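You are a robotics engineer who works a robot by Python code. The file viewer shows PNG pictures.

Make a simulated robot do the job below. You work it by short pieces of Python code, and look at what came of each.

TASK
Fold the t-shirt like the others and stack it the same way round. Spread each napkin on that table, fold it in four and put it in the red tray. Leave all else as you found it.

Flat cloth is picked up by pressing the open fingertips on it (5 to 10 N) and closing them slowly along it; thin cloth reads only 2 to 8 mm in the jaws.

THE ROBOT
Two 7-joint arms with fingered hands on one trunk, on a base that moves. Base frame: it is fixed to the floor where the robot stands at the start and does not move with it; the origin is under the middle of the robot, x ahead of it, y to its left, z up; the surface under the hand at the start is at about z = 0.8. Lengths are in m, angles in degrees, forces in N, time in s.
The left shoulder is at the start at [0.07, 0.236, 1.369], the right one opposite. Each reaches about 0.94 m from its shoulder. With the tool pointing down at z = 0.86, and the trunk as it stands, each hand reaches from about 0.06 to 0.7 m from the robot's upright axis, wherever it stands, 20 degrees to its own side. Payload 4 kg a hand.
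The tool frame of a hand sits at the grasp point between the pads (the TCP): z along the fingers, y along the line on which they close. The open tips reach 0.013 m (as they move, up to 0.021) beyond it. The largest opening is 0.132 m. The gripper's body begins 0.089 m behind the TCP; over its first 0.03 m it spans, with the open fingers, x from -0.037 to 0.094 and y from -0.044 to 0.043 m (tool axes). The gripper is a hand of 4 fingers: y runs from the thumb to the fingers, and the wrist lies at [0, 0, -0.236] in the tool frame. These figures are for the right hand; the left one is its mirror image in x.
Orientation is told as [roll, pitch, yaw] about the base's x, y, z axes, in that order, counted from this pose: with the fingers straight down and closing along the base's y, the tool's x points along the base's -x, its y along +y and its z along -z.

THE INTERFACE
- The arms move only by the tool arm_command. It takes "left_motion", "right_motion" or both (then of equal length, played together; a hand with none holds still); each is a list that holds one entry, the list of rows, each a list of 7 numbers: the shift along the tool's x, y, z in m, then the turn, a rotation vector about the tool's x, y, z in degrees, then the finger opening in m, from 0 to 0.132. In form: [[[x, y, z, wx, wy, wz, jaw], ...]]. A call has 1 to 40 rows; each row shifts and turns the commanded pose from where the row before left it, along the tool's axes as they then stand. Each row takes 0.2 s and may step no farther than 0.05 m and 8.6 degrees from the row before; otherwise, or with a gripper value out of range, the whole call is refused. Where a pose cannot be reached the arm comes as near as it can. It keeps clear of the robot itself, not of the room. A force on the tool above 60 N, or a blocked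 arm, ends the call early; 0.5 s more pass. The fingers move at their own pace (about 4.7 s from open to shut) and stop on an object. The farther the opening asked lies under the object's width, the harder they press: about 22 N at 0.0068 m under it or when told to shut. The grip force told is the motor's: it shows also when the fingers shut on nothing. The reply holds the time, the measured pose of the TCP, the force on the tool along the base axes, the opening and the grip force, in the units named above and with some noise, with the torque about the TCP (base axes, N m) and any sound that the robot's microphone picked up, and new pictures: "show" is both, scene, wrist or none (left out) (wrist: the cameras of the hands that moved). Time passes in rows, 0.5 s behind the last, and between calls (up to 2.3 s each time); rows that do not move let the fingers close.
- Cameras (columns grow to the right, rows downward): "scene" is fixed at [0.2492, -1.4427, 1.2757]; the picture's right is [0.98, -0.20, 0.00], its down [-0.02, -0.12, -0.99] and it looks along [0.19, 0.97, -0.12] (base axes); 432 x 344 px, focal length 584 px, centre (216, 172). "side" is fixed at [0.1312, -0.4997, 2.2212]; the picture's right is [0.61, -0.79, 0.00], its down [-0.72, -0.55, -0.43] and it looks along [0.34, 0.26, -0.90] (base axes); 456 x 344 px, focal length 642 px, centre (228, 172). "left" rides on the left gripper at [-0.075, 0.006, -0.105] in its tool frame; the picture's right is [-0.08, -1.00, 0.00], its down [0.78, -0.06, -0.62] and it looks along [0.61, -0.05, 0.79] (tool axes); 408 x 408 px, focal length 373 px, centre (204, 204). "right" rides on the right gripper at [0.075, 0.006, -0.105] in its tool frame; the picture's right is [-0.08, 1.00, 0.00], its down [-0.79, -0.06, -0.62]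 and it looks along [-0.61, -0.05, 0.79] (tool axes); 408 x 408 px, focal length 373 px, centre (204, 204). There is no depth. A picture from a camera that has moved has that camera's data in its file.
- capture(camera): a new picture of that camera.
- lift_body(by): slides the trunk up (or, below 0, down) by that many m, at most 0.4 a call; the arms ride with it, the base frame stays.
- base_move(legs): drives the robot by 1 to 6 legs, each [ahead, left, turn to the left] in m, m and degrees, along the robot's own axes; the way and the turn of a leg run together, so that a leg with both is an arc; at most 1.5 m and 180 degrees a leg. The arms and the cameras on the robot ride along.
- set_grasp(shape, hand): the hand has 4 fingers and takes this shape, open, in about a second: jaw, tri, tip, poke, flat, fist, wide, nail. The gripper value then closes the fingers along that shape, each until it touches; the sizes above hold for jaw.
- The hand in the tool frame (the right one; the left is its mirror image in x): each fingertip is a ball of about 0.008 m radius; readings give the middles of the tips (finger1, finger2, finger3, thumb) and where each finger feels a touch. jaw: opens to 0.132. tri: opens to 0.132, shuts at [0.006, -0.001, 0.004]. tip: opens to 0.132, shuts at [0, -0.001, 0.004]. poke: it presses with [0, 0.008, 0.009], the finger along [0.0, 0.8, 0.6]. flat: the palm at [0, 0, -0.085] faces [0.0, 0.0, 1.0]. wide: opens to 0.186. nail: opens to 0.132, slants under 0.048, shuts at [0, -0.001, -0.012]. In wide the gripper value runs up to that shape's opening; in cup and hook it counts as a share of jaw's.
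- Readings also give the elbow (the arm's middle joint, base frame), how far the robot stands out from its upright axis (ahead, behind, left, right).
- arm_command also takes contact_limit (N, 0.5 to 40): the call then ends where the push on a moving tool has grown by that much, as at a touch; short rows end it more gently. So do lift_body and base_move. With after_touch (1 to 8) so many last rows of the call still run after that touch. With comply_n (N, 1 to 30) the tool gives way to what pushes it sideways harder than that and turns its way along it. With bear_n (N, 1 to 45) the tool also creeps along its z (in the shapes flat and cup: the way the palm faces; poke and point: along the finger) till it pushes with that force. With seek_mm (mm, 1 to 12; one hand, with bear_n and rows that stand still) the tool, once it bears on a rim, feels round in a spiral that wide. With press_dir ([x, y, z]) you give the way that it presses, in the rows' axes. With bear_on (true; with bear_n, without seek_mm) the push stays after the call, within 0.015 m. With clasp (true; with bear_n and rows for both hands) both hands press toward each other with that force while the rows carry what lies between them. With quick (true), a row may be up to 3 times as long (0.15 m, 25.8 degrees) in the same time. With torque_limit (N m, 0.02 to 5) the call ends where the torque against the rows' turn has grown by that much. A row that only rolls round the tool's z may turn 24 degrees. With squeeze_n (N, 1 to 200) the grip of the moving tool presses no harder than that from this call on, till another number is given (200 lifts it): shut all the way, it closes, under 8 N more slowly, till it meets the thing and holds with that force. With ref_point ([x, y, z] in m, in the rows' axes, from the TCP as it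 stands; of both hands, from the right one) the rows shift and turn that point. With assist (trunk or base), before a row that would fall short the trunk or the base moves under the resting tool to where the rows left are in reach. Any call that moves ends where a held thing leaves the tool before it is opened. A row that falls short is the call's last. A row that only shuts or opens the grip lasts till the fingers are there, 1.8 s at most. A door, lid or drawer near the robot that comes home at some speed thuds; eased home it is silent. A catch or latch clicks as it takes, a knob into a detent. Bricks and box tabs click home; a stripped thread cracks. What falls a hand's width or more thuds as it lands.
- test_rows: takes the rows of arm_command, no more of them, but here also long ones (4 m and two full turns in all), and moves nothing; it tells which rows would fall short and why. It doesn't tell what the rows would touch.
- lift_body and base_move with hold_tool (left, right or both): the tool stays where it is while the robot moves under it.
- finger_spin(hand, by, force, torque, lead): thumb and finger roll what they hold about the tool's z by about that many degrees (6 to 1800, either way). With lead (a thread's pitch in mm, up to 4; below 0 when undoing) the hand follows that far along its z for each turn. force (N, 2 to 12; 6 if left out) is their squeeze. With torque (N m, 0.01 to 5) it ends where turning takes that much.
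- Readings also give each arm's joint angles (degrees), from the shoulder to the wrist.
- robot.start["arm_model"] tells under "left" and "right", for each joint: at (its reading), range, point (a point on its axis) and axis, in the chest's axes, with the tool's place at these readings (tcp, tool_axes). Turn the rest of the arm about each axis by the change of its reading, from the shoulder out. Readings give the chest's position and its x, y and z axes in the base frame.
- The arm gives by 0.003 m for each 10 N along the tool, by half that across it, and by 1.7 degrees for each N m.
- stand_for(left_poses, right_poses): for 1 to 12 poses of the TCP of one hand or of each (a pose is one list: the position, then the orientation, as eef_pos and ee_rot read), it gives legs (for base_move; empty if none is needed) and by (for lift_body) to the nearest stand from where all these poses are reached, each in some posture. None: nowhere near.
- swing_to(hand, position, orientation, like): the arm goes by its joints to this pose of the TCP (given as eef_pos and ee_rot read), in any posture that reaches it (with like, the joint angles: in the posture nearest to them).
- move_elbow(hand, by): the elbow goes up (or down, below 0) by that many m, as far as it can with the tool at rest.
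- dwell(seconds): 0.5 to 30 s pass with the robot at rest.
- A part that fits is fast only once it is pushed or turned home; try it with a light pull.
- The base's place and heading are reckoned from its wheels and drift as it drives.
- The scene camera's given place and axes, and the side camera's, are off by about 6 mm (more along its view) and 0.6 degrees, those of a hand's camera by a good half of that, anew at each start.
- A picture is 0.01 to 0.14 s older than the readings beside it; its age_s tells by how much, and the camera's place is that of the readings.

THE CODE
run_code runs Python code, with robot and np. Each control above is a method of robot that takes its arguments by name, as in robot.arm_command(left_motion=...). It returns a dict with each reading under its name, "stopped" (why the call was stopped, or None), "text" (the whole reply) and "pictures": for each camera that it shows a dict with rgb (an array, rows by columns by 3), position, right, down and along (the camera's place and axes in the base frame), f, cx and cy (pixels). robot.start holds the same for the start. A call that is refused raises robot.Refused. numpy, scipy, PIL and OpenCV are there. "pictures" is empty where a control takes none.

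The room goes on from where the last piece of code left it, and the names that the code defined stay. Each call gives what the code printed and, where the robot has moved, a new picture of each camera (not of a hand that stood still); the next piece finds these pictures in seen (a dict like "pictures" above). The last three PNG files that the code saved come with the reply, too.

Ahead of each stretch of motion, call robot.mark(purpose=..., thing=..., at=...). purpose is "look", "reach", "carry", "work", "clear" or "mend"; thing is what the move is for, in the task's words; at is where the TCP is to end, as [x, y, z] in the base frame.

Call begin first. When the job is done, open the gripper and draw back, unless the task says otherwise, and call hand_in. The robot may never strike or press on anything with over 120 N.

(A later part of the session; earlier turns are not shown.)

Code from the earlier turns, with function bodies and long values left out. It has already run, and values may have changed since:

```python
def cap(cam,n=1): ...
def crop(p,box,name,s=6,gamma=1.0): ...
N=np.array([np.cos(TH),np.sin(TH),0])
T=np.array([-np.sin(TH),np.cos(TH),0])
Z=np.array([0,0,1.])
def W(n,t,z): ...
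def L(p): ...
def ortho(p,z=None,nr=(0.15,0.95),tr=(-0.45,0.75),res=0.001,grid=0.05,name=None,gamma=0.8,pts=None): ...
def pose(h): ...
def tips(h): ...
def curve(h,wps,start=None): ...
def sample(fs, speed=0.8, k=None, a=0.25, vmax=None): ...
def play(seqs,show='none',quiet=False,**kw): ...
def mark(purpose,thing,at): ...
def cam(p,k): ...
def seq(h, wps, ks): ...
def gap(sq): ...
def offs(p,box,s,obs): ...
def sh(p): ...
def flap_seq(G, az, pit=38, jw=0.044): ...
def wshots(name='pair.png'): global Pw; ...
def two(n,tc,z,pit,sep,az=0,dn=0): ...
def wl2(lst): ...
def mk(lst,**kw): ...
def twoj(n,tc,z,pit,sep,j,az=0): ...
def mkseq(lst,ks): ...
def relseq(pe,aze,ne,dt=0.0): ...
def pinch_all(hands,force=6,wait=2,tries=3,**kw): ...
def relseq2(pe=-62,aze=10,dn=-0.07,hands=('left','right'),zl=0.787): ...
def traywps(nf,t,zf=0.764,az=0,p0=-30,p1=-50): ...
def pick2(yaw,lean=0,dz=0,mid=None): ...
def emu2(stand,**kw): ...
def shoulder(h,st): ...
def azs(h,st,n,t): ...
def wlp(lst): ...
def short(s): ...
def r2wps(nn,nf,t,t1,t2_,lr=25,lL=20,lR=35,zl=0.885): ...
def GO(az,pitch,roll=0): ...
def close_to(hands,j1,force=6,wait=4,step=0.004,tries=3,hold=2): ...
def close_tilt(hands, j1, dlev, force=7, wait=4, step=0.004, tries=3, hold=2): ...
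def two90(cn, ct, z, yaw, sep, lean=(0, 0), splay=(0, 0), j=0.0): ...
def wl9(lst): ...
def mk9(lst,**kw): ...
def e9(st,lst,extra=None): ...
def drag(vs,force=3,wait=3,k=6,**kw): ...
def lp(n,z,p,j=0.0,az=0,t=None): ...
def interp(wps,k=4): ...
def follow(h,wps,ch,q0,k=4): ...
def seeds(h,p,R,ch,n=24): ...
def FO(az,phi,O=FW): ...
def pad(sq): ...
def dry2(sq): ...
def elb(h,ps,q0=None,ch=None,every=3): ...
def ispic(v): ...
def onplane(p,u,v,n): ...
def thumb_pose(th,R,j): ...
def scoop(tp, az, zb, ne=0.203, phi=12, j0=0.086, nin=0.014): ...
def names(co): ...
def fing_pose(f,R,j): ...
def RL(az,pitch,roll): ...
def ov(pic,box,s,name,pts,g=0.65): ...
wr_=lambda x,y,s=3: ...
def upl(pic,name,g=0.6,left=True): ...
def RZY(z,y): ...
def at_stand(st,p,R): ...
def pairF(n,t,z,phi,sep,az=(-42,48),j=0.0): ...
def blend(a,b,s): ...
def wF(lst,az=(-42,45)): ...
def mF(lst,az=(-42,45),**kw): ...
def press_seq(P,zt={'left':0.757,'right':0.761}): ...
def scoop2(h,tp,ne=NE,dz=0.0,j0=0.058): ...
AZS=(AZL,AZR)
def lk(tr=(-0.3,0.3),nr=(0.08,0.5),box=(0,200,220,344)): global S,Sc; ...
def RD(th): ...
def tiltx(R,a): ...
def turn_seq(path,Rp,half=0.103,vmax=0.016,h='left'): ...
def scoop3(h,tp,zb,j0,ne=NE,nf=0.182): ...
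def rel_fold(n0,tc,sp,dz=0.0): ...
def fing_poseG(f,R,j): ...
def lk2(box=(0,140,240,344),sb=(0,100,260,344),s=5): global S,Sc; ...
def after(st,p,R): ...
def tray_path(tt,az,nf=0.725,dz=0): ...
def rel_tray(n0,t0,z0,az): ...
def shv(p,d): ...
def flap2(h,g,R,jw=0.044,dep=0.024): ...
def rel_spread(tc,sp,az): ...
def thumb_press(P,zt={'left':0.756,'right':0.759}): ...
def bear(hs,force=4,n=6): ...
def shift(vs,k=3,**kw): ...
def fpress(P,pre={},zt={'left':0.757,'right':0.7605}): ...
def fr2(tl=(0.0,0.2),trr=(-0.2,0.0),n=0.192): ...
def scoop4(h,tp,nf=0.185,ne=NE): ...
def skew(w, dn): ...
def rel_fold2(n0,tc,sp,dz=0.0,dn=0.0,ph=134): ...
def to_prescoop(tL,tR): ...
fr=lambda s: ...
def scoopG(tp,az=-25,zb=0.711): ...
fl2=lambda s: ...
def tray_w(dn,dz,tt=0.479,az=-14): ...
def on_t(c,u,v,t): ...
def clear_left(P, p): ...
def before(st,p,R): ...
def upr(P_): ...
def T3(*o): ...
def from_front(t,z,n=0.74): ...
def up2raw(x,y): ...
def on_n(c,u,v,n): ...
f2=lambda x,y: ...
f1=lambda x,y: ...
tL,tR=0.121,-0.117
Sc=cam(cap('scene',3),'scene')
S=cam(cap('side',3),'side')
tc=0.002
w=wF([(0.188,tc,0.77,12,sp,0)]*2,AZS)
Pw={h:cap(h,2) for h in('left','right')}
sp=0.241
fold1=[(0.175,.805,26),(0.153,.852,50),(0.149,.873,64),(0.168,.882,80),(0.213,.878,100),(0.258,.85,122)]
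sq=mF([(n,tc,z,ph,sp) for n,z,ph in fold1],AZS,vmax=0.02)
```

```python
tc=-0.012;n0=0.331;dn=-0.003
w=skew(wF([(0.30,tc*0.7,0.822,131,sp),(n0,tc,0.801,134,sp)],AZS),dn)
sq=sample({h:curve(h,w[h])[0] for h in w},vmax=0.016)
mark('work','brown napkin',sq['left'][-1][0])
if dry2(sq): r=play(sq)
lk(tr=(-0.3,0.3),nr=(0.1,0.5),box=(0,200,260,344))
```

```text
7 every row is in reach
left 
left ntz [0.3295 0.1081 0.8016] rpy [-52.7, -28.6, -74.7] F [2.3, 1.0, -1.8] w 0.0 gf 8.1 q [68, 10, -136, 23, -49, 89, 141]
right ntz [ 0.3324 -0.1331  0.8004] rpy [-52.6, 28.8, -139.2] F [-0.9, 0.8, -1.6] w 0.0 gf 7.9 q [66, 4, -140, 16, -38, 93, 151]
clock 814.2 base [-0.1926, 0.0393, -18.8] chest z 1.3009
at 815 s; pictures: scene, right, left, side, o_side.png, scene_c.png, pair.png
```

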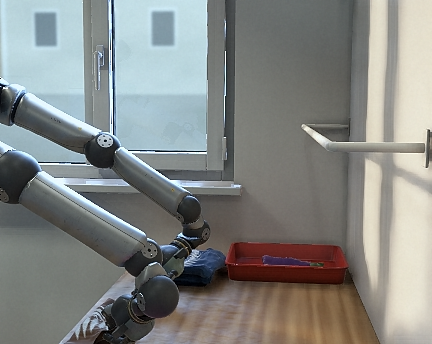

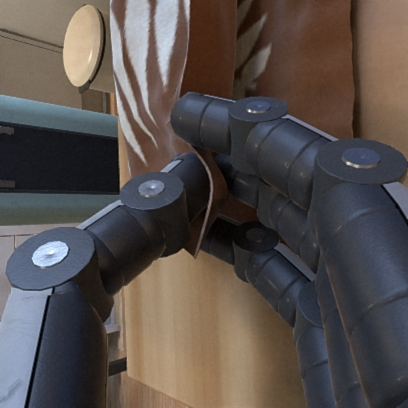

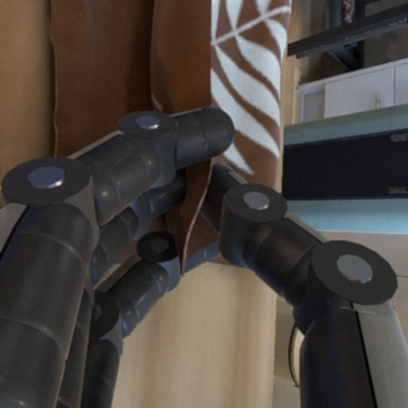

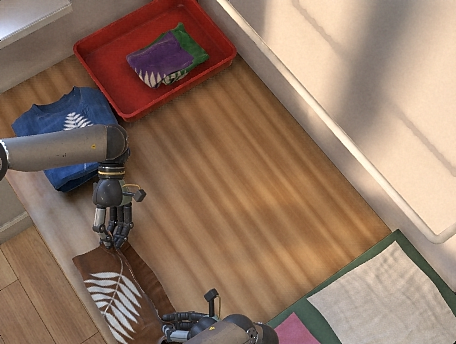

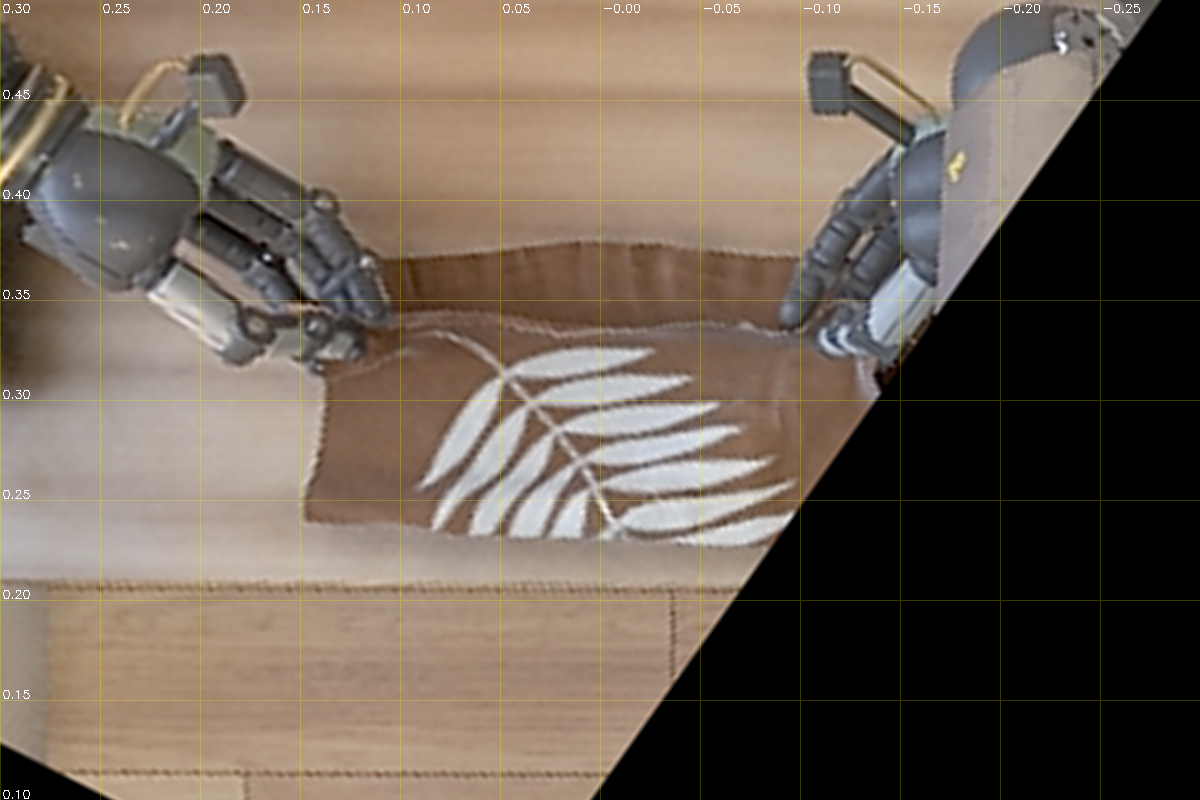

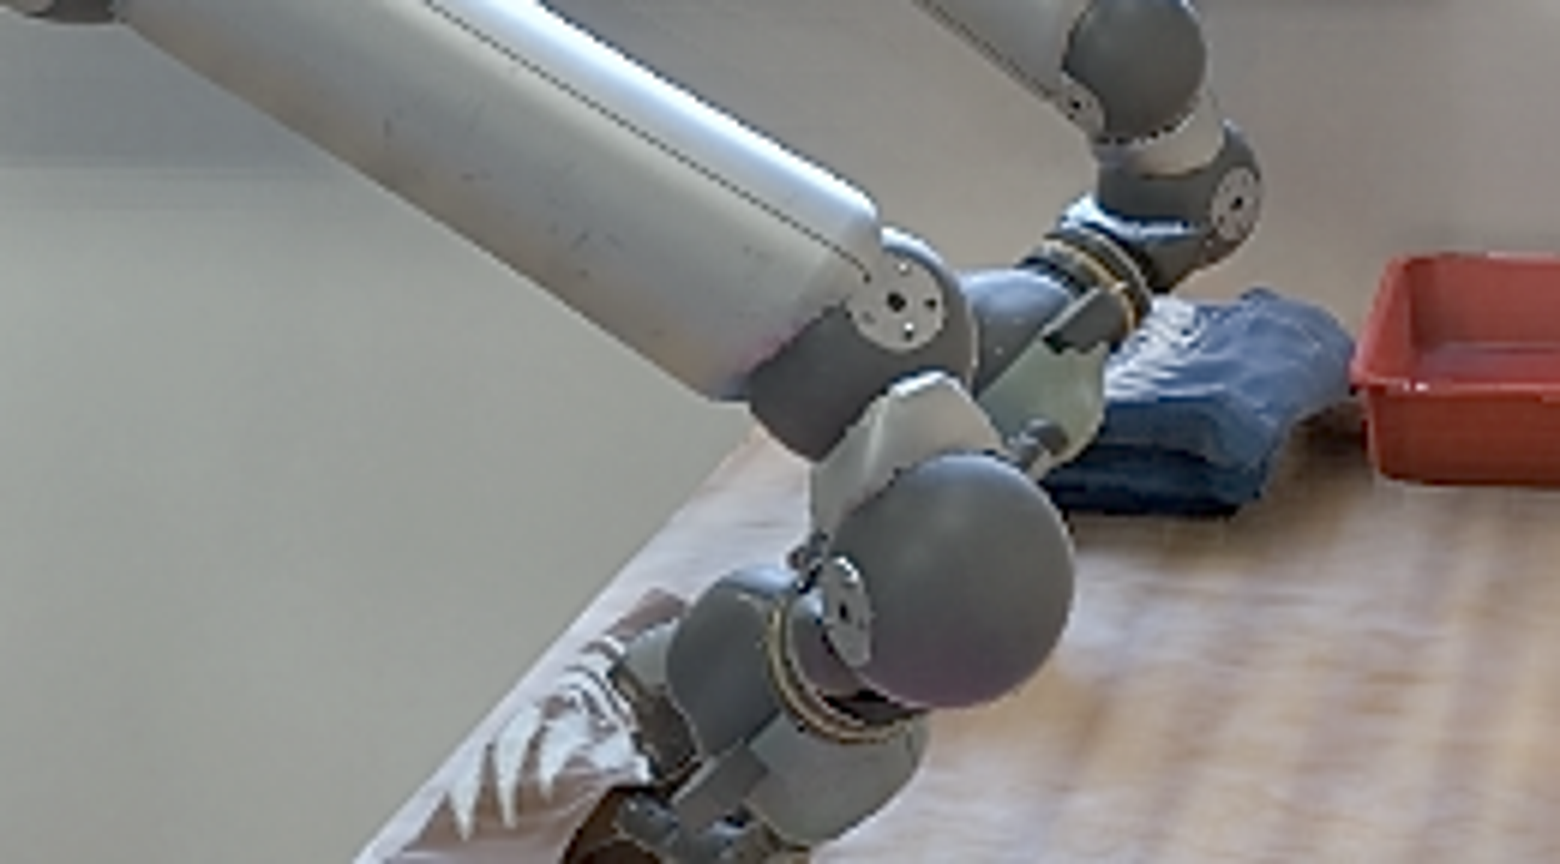

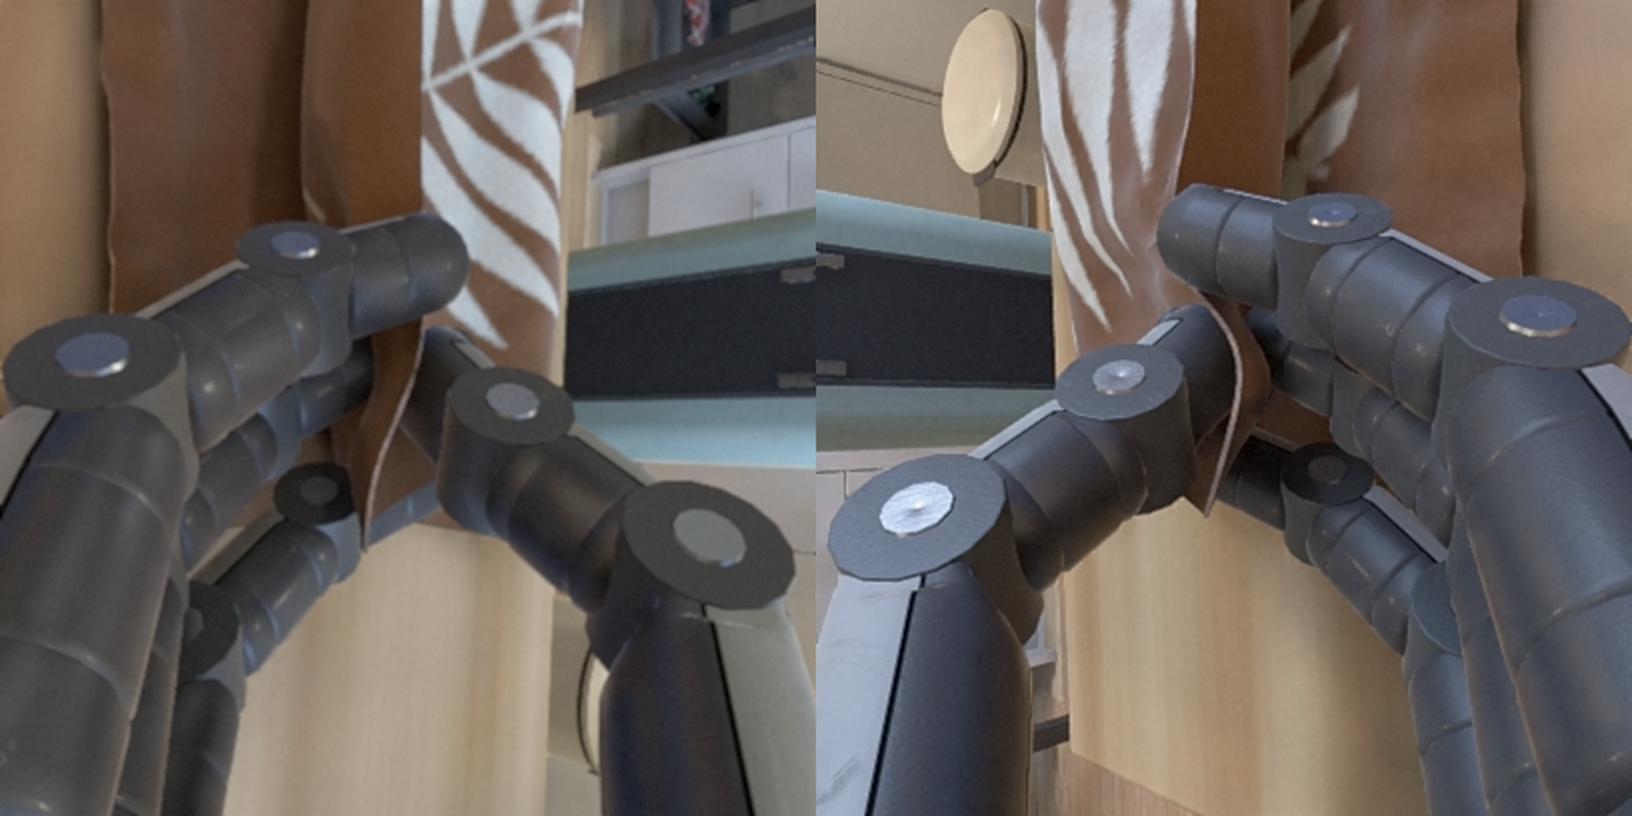

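```python
sq=rel_fold2(n0,tc,sp,0.0,dn)
mark('clear','brown napkin',sq['left'][-1][0])
if dry2(sq): r=play(sq)
lk(tr=(-0.3,0.3),nr=(0.1,0.5),box=(0,200,260,344))
```

```text
13 every row is in reach
left 
left ntz [0.3839 0.1182 0.8351] rpy [-28.3, -38.5, -88.7] F [2.1, 0.8, -2.1] w 0.0488 gf 0.2 q [70, 20, -96, 29, -78, 47, 106]
right ntz [ 0.3874 -0.143   0.835 ] rpy [-28.7, 38.5, -125.8] F [0.0, 0.4, -1.1] w 0.0495 gf 0.0 q [73, 13, -110, 29, -68, 58, 116]
clock 818.3 base [-0.1926, 0.0393, -18.8] chest z 1.3005
at 818 s; pictures: scene, right, left, side, o_side.png, scene_c.png, pair.png
```

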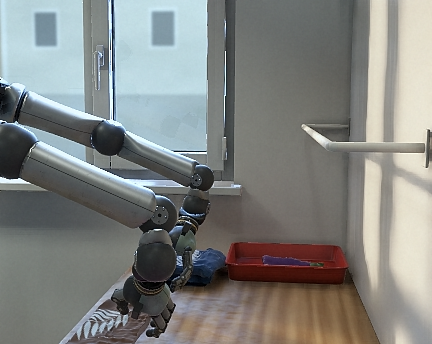

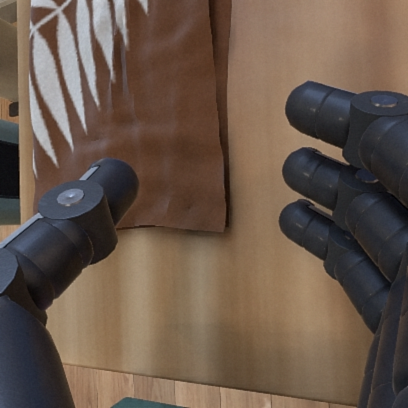

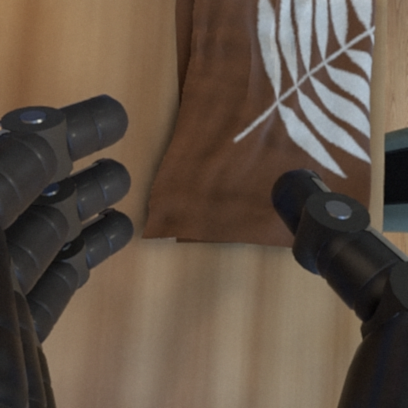

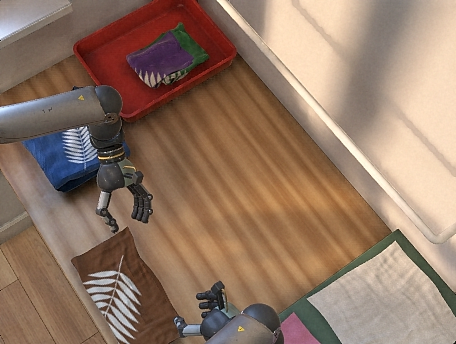

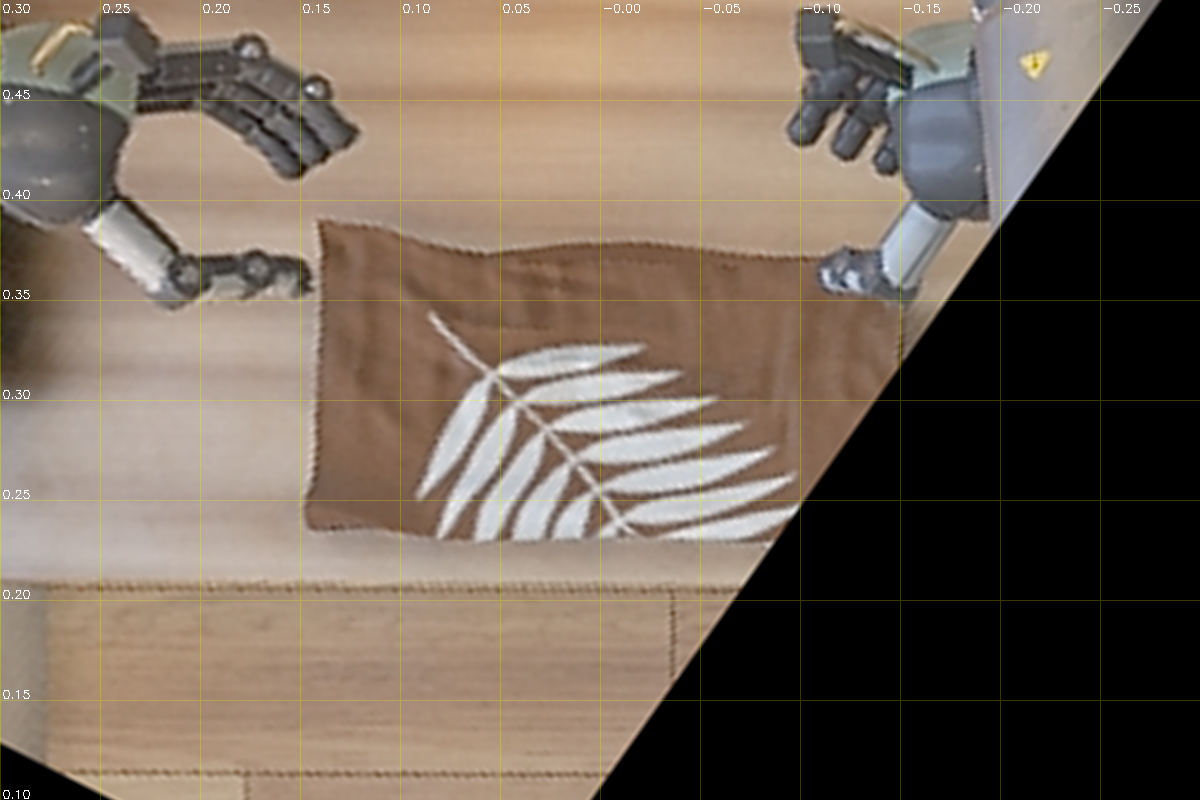

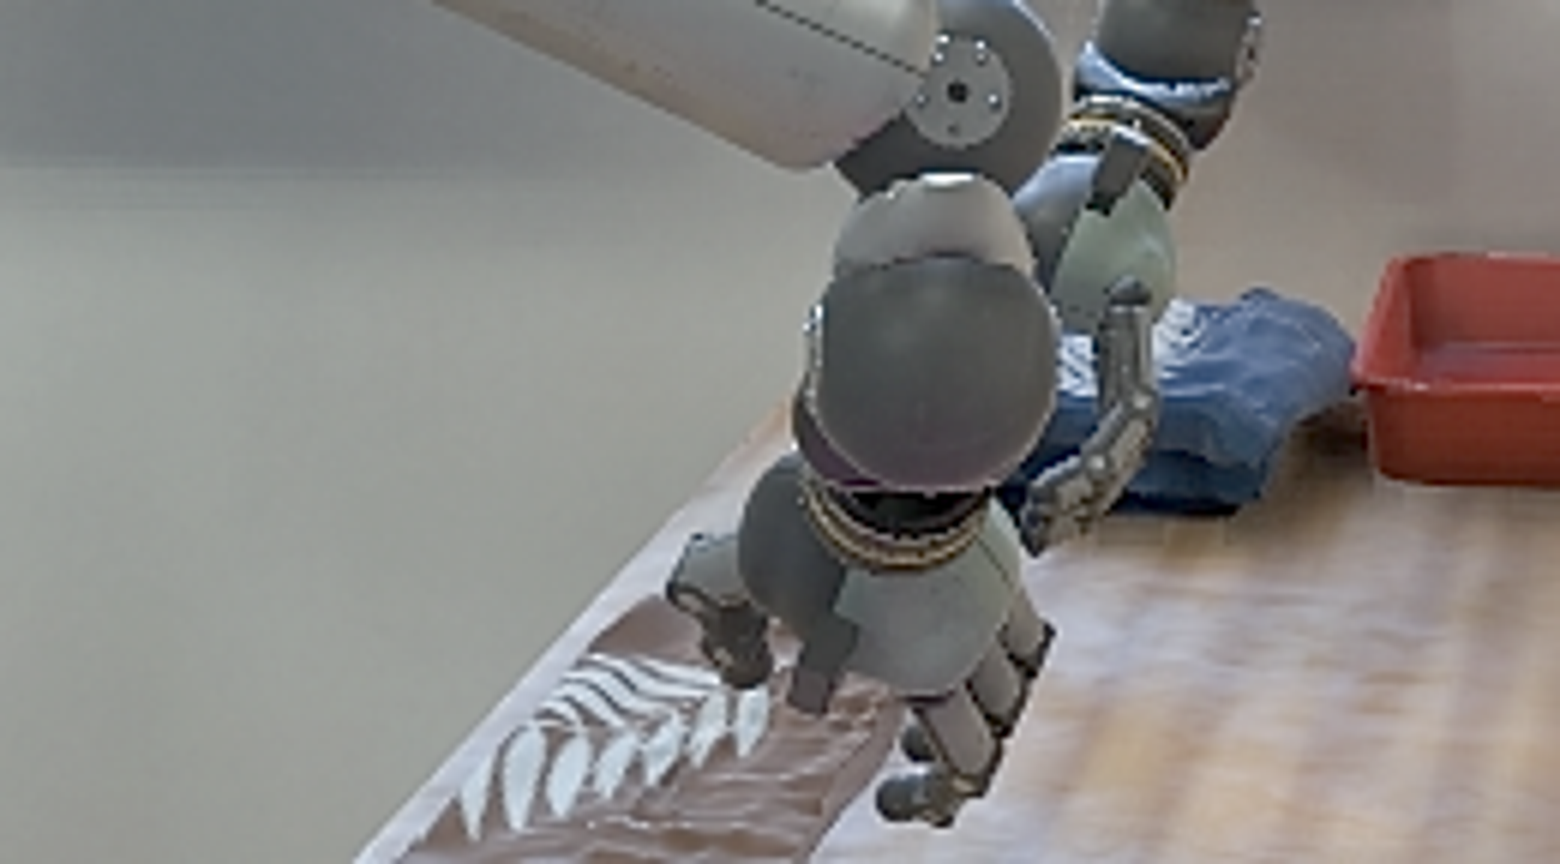

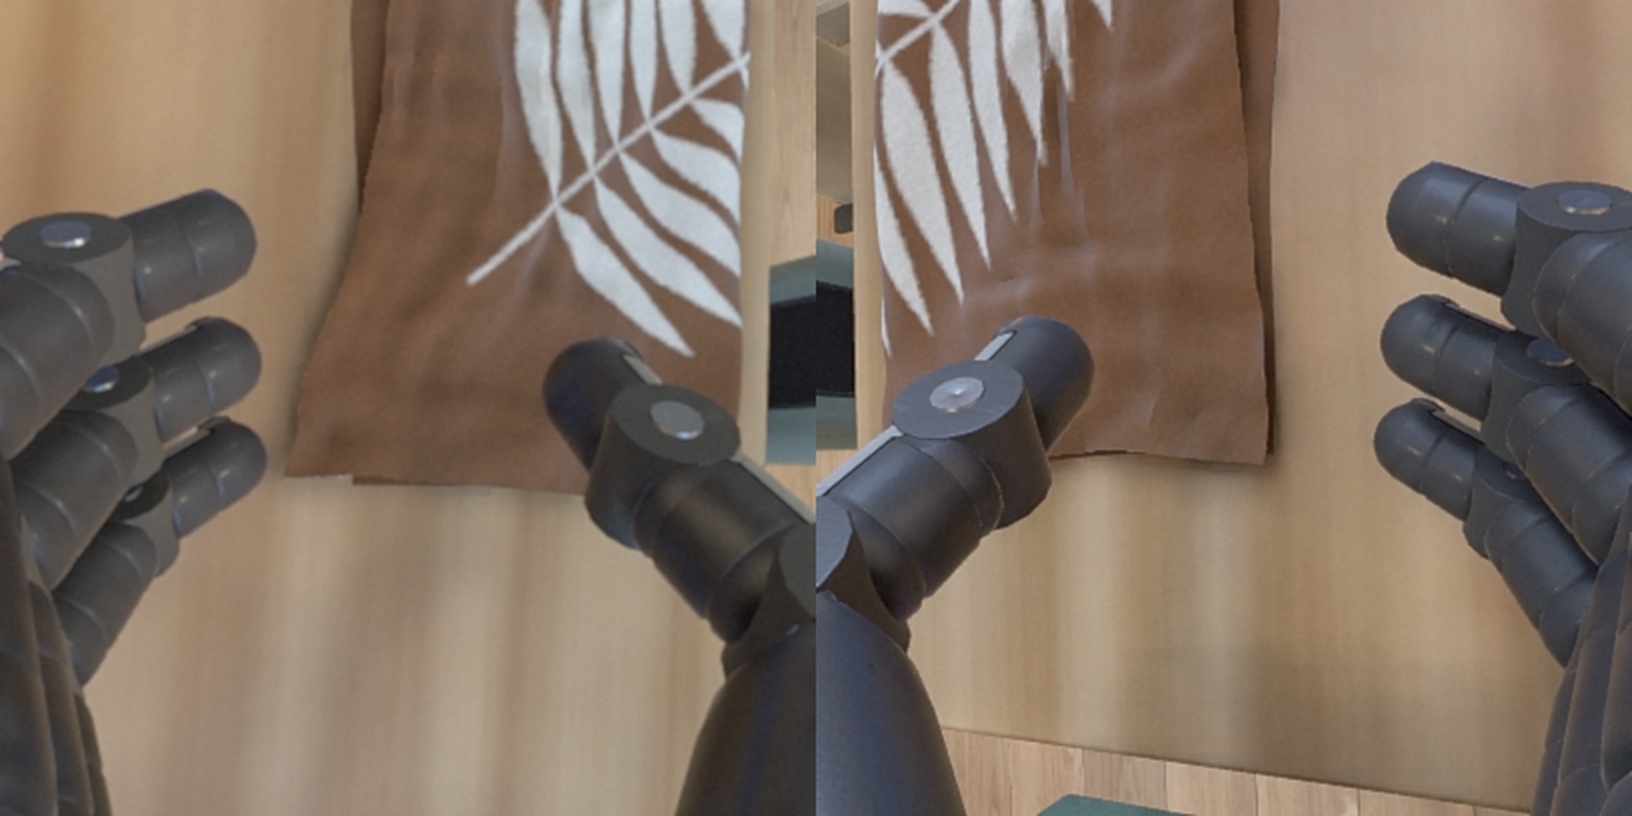

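```python
Rp=tiltx(RD(-93),-0.4)
yv=Rp[:,1]-Z*(Rp[:,1]@Z)
th0=W(0.309,0.079,0)
pre=th0+0.103*yv+0.775*Z
wl=[(W(0.35,0.07,0.85),RZY((0,-0.3,-1),(0.75,-0.66,0)),0.11),(pre+0.035*Z,Rp,0.186),(pre,Rp,0.186)]
wr=[(W(0.35,-0.175,0.875),FO(42,100),0.055),(W(0.22,-0.195,0.86),FO(42,60),0.06),(W(0.145,-0.19,0.81),FO(42,25),0.066)]
sq=sample({'left':curve('left',wl)[0],'right':curve('right',wr)[0]},k=22);print(gap(sq))
mark('reach','brown napkin',pre)
if dry2(sq) and gap(sq)>0.02: r=play(sq)
print([L(x).round(3) for x in tips('left')])
lk(tr=(-0.3,0.3),nr=(0.1,0.5),box=(0,200,260,344))
```

```text
0.15
22 every row is in reach
left 
left ntz [ 0.3034 -0.0226  0.7748] rpy [0.3, 0.1, 159.9] F [0.2, 0.1, -0.8] w 0.1851 gf 0.1 q [77, 7, -112, 77, -64, -7, 69]
right ntz [ 0.1444 -0.1889  0.8099] rpy [70.9, 16.5, -68.2] F [1.3, -2.8, -1.1] w 0.0644 gf 0.2 q [15, 66, -97, 112, 41, 10, 54]
clock 823.9 base [-0.1926, 0.0393, -18.8] chest z 1.3007
[array([ 0.275, -0.122,  0.787]), array([ 0.297, -0.125,  0.788]), array([ 0.322, -0.125,  0.789]), array([0.308, 0.079, 0.79 ])]
at 824 s; pictures: scene, right, left, side, o_side.png, scene_c.png, pair.png
```

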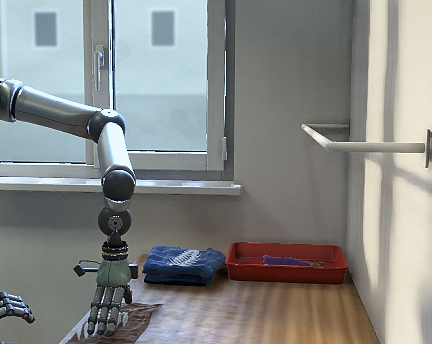

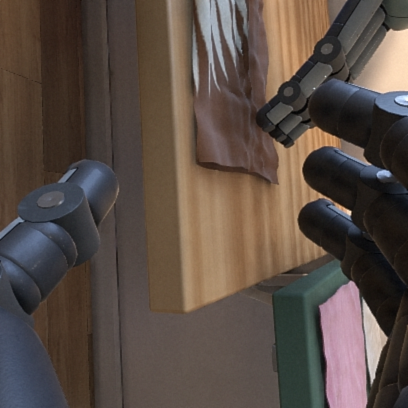

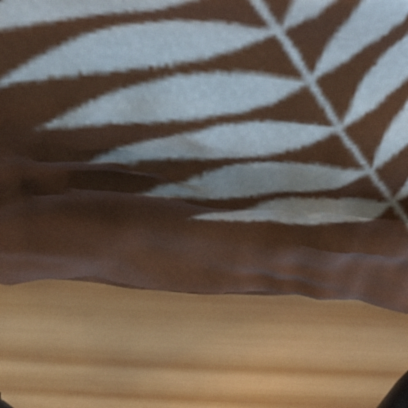

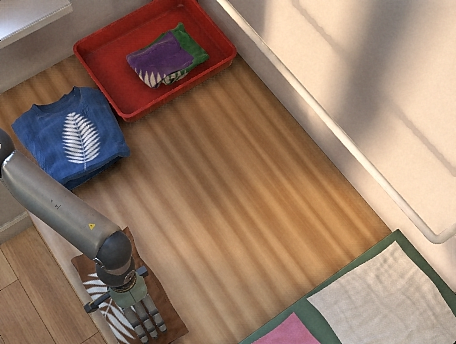

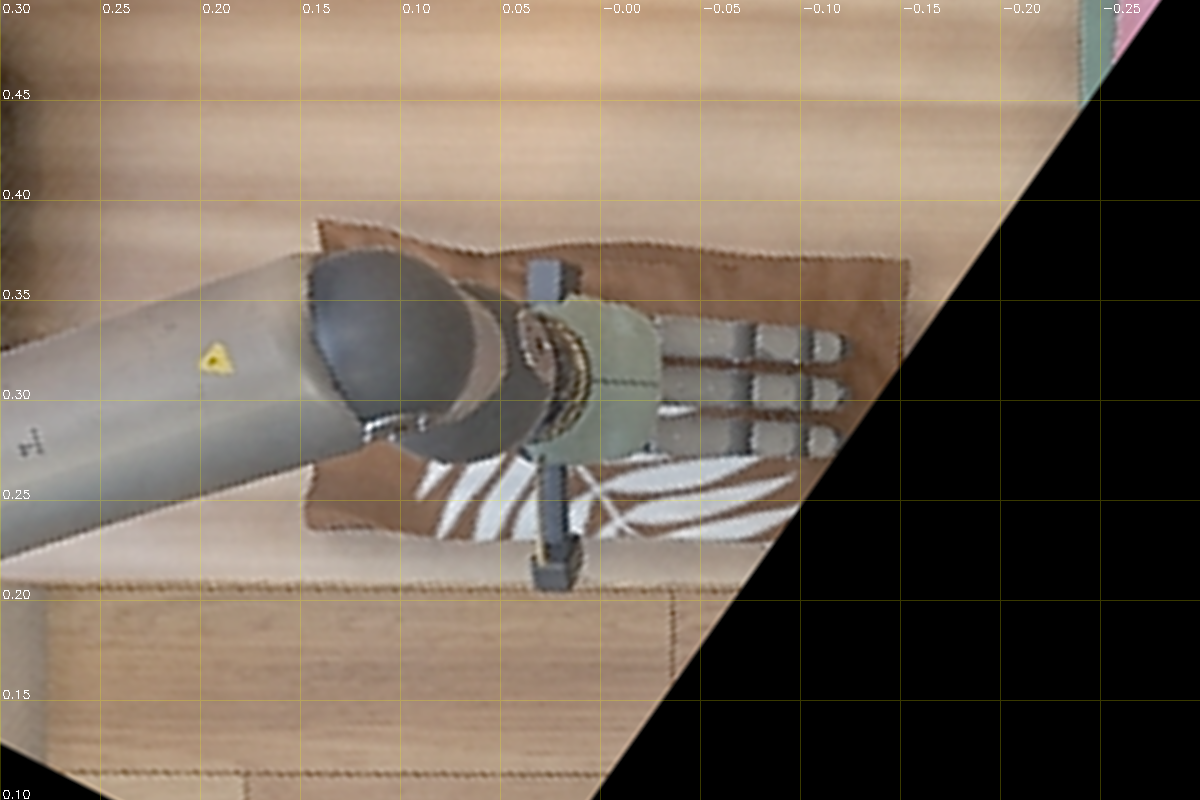

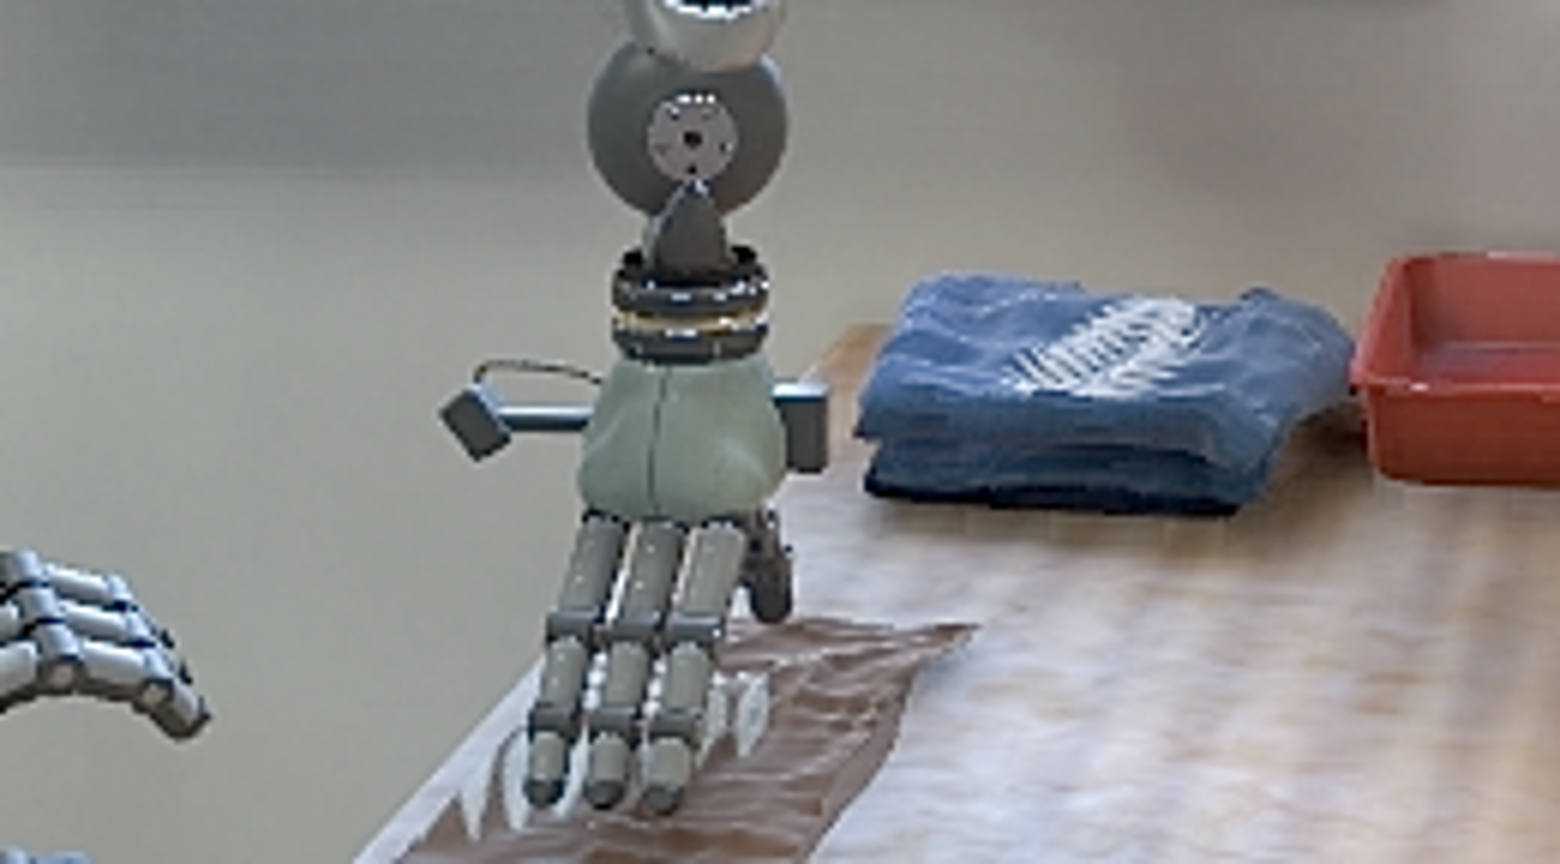

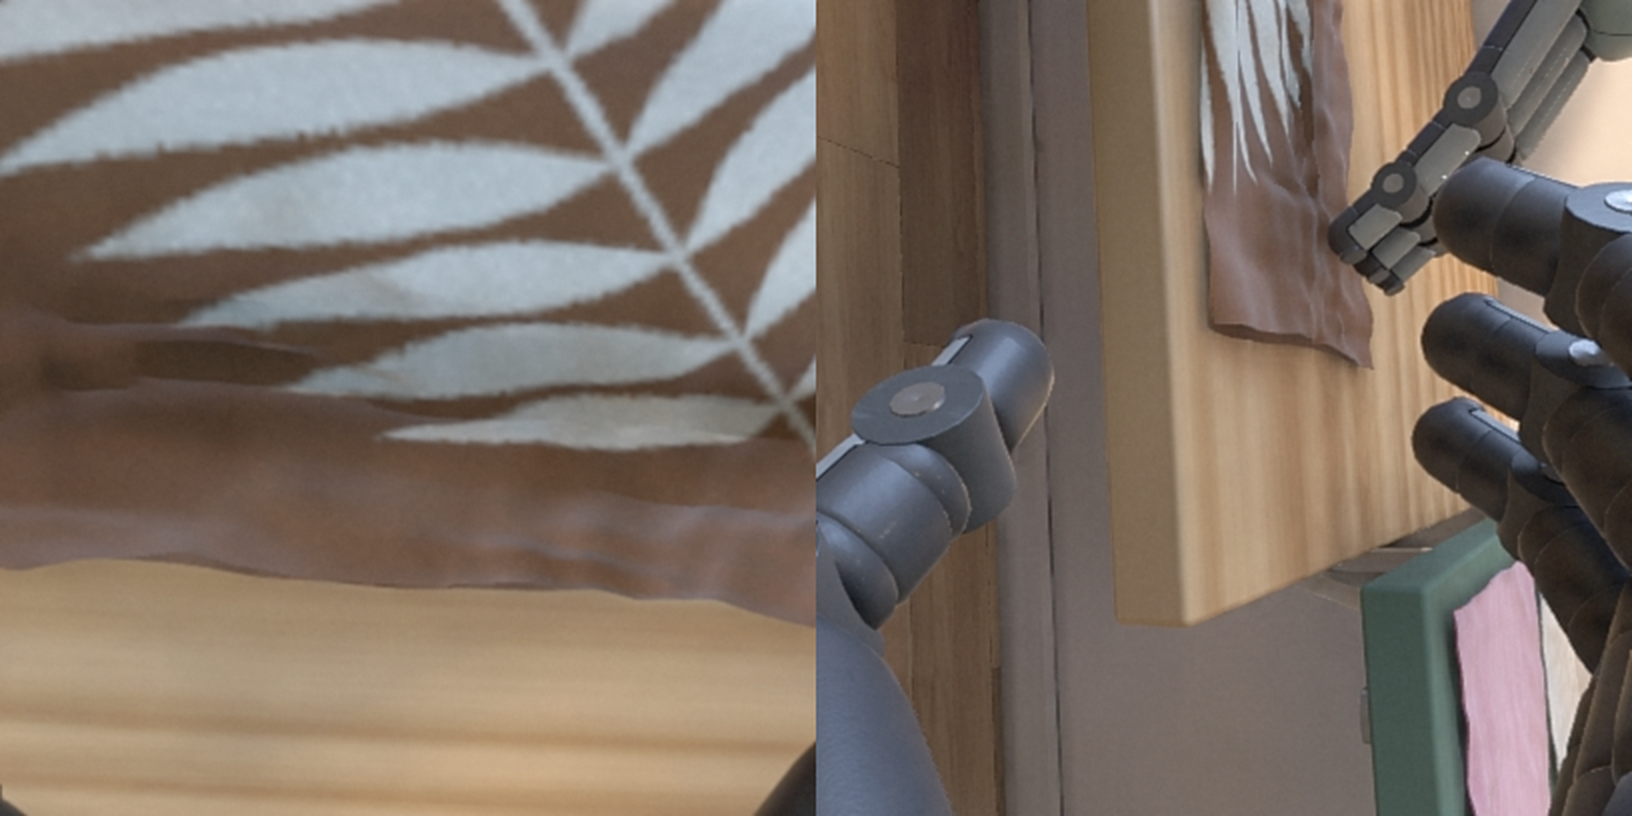

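```python
p,R=pose('left')
mark('reach','brown napkin',p-0.023*Z)
r=play({'left':seq('left',[(W(0.3035,-0.0235,0.757),Rp,0.186)],[3])},quiet=True)
r=bear(['left'],5,6)
print([L(x).round(3) for x in tips('left')]);print([l for l in r['text'].split('\n') if 'touch' in l.lower()])
sq=turn_seq([(30,.305,.074),(60,.287,.067),(84,.255,.059),(94,.235,.055)],Rp);dry2(sq)
```

```text
left ntz [ 0.3038 -0.025   0.7522] rpy [0.3, 0.1, 159.9] F [-0.2, 0.1, 6.8] w 0.1858 gf 0.0 q [75, 6, -112, 73, -62, -8, 67]
right ntz [ 0.1439 -0.189   0.8101] rpy [70.9, 16.5, -68.2] F [1.2, -2.8, -1.3] w 0.0644 gf 0.1 q [15, 66, -97, 112, 40, 10, 54]
clock 826.5 base [-0.1926, 0.0393, -18.8] chest z 1.3007
[array([ 0.276, -0.126,  0.766]), array([ 0.298, -0.127,  0.765]), array([ 0.321, -0.129,  0.766]), array([0.31 , 0.078, 0.768])]
[]
16 every row is in reach
left
at 827 s; pictures: scene, left, side
```

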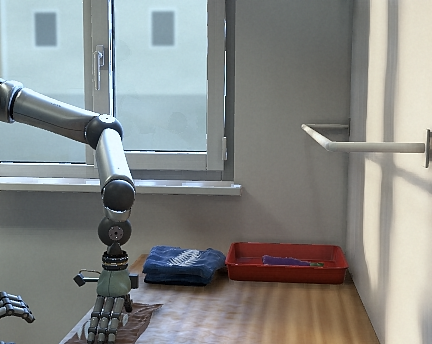

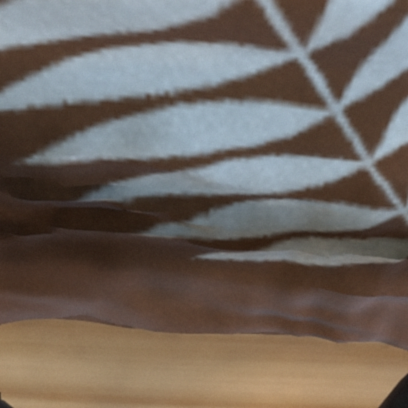

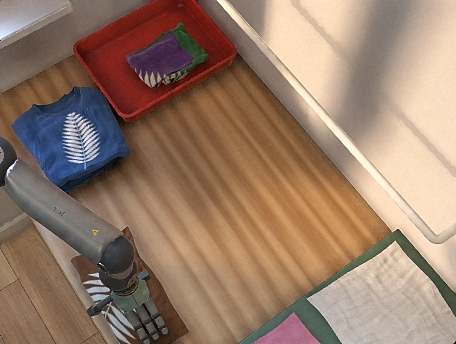

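```python
print(r['text'][:1200])
tq=np.array(r['left_ft_torque']);print('torque n,t,z',tq@N,tq@T,tq[2])
rr=robot.capture(camera='side');print([k for k in rr.keys()])
```

```text
clock: 826.5
left_eef_pos: [0.2828, -0.1137, 0.7522]
left_ee_rot: [0.3, 0.1, 159.9]
left_force: [-0.2, 0.1, 6.8]
left_mean force: [0.2, 0.22, 2.9]
left_ft_torque: [-0.01, 0.06, -0.01]
left_grip_width: 0.1858
left_gripper_force: 0.0
left_shape: wide
left_fingertips: [[-0.0227, 0.102, -0.0129], [-0.0002, 0.1023, -0.0124], [0.0224, 0.1031, -0.0135], [0.0006, -0.103, -0.0165]]
left_joint angles: [74.9, 5.7, -112.5, 72.9, -62.4, -7.7, 66.9]
left_elbow: [0.2649, 0.1389, 1.1991]
right_eef_pos: [0.0816, -0.2231, 0.8101]
right_ee_rot: [70.9, 16.5, -68.2]
right_force: [1.2, -2.8, -1.3]
right_mean force: [1.31, -2.81, -1.21]
right_ft_torque: [0.23, -0.12, 0.5]
right_grip_width: 0.0644
right_gripper_force: 0.1
right_shape: jaw
right_fingertips: [[0.0224, 0.0399, 0.0047], [-0.0001, 0.0402, 0.0053], [-0.0234, 0.0395, 0.004], [-0.0004, -0.042, 0.0035]]
right_joint angles: [14.9, 66.5, -97.0, 111.8, 40.5, 9.9, 54.0]
right_elbow: [-0.264, -0.5089, 1.139]
left joints allow a turn about the tool's z of: [260.0, -120.0]
trunk travel left (down, up): [-0.781, 0.159]
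robot x, y, heading: [-0.1926, 0.0393, -18.8]
stands out: [0.57, 0.29, 0.32, 0.62]
chest position: [-0.1923, 0.0367, 1.3007]
chest axes: [
torque n,t,z -0.027295266623866235 0.05435962122690015 -0.01
['stopped', 'text', 'taken', 'pictures']
at 827 s; pictures: none, as the robot has not moved
```

```python
mark('work','brown napkin',sq['left'][-1][0])
r=play(sq,bear_n=5)
print([L(x).round(3) for x in tips('left')])
lk(tr=(-0.3,0.3),nr=(0.1,0.55),box=(0,200,260,344))
```

```text
left ntz [0.3403 0.056  0.7528] rpy [0.5, 0.0, -106.7] F [0.7, -0.5, 6.2] w 0.1845 gf 0.0 q [63, 18, -88, 70, -74, -22, 140]
right ntz [ 0.1441 -0.1892  0.81  ] rpy [70.9, 16.5, -68.2] F [1.2, -2.8, -1.3] w 0.0644 gf 0.1 q [15, 66, -97, 112, 40, 10, 54]
clock 830.2 base [-0.1926, 0.0393, -18.8] chest z 1.3006
[array([0.443, 0.034, 0.765]), array([0.443, 0.057, 0.766]), array([0.442, 0.08 , 0.767]), array([0.238, 0.055, 0.768])]
at 830 s; pictures: scene, left, side, o_side.png, scene_c.png, pair.png
```

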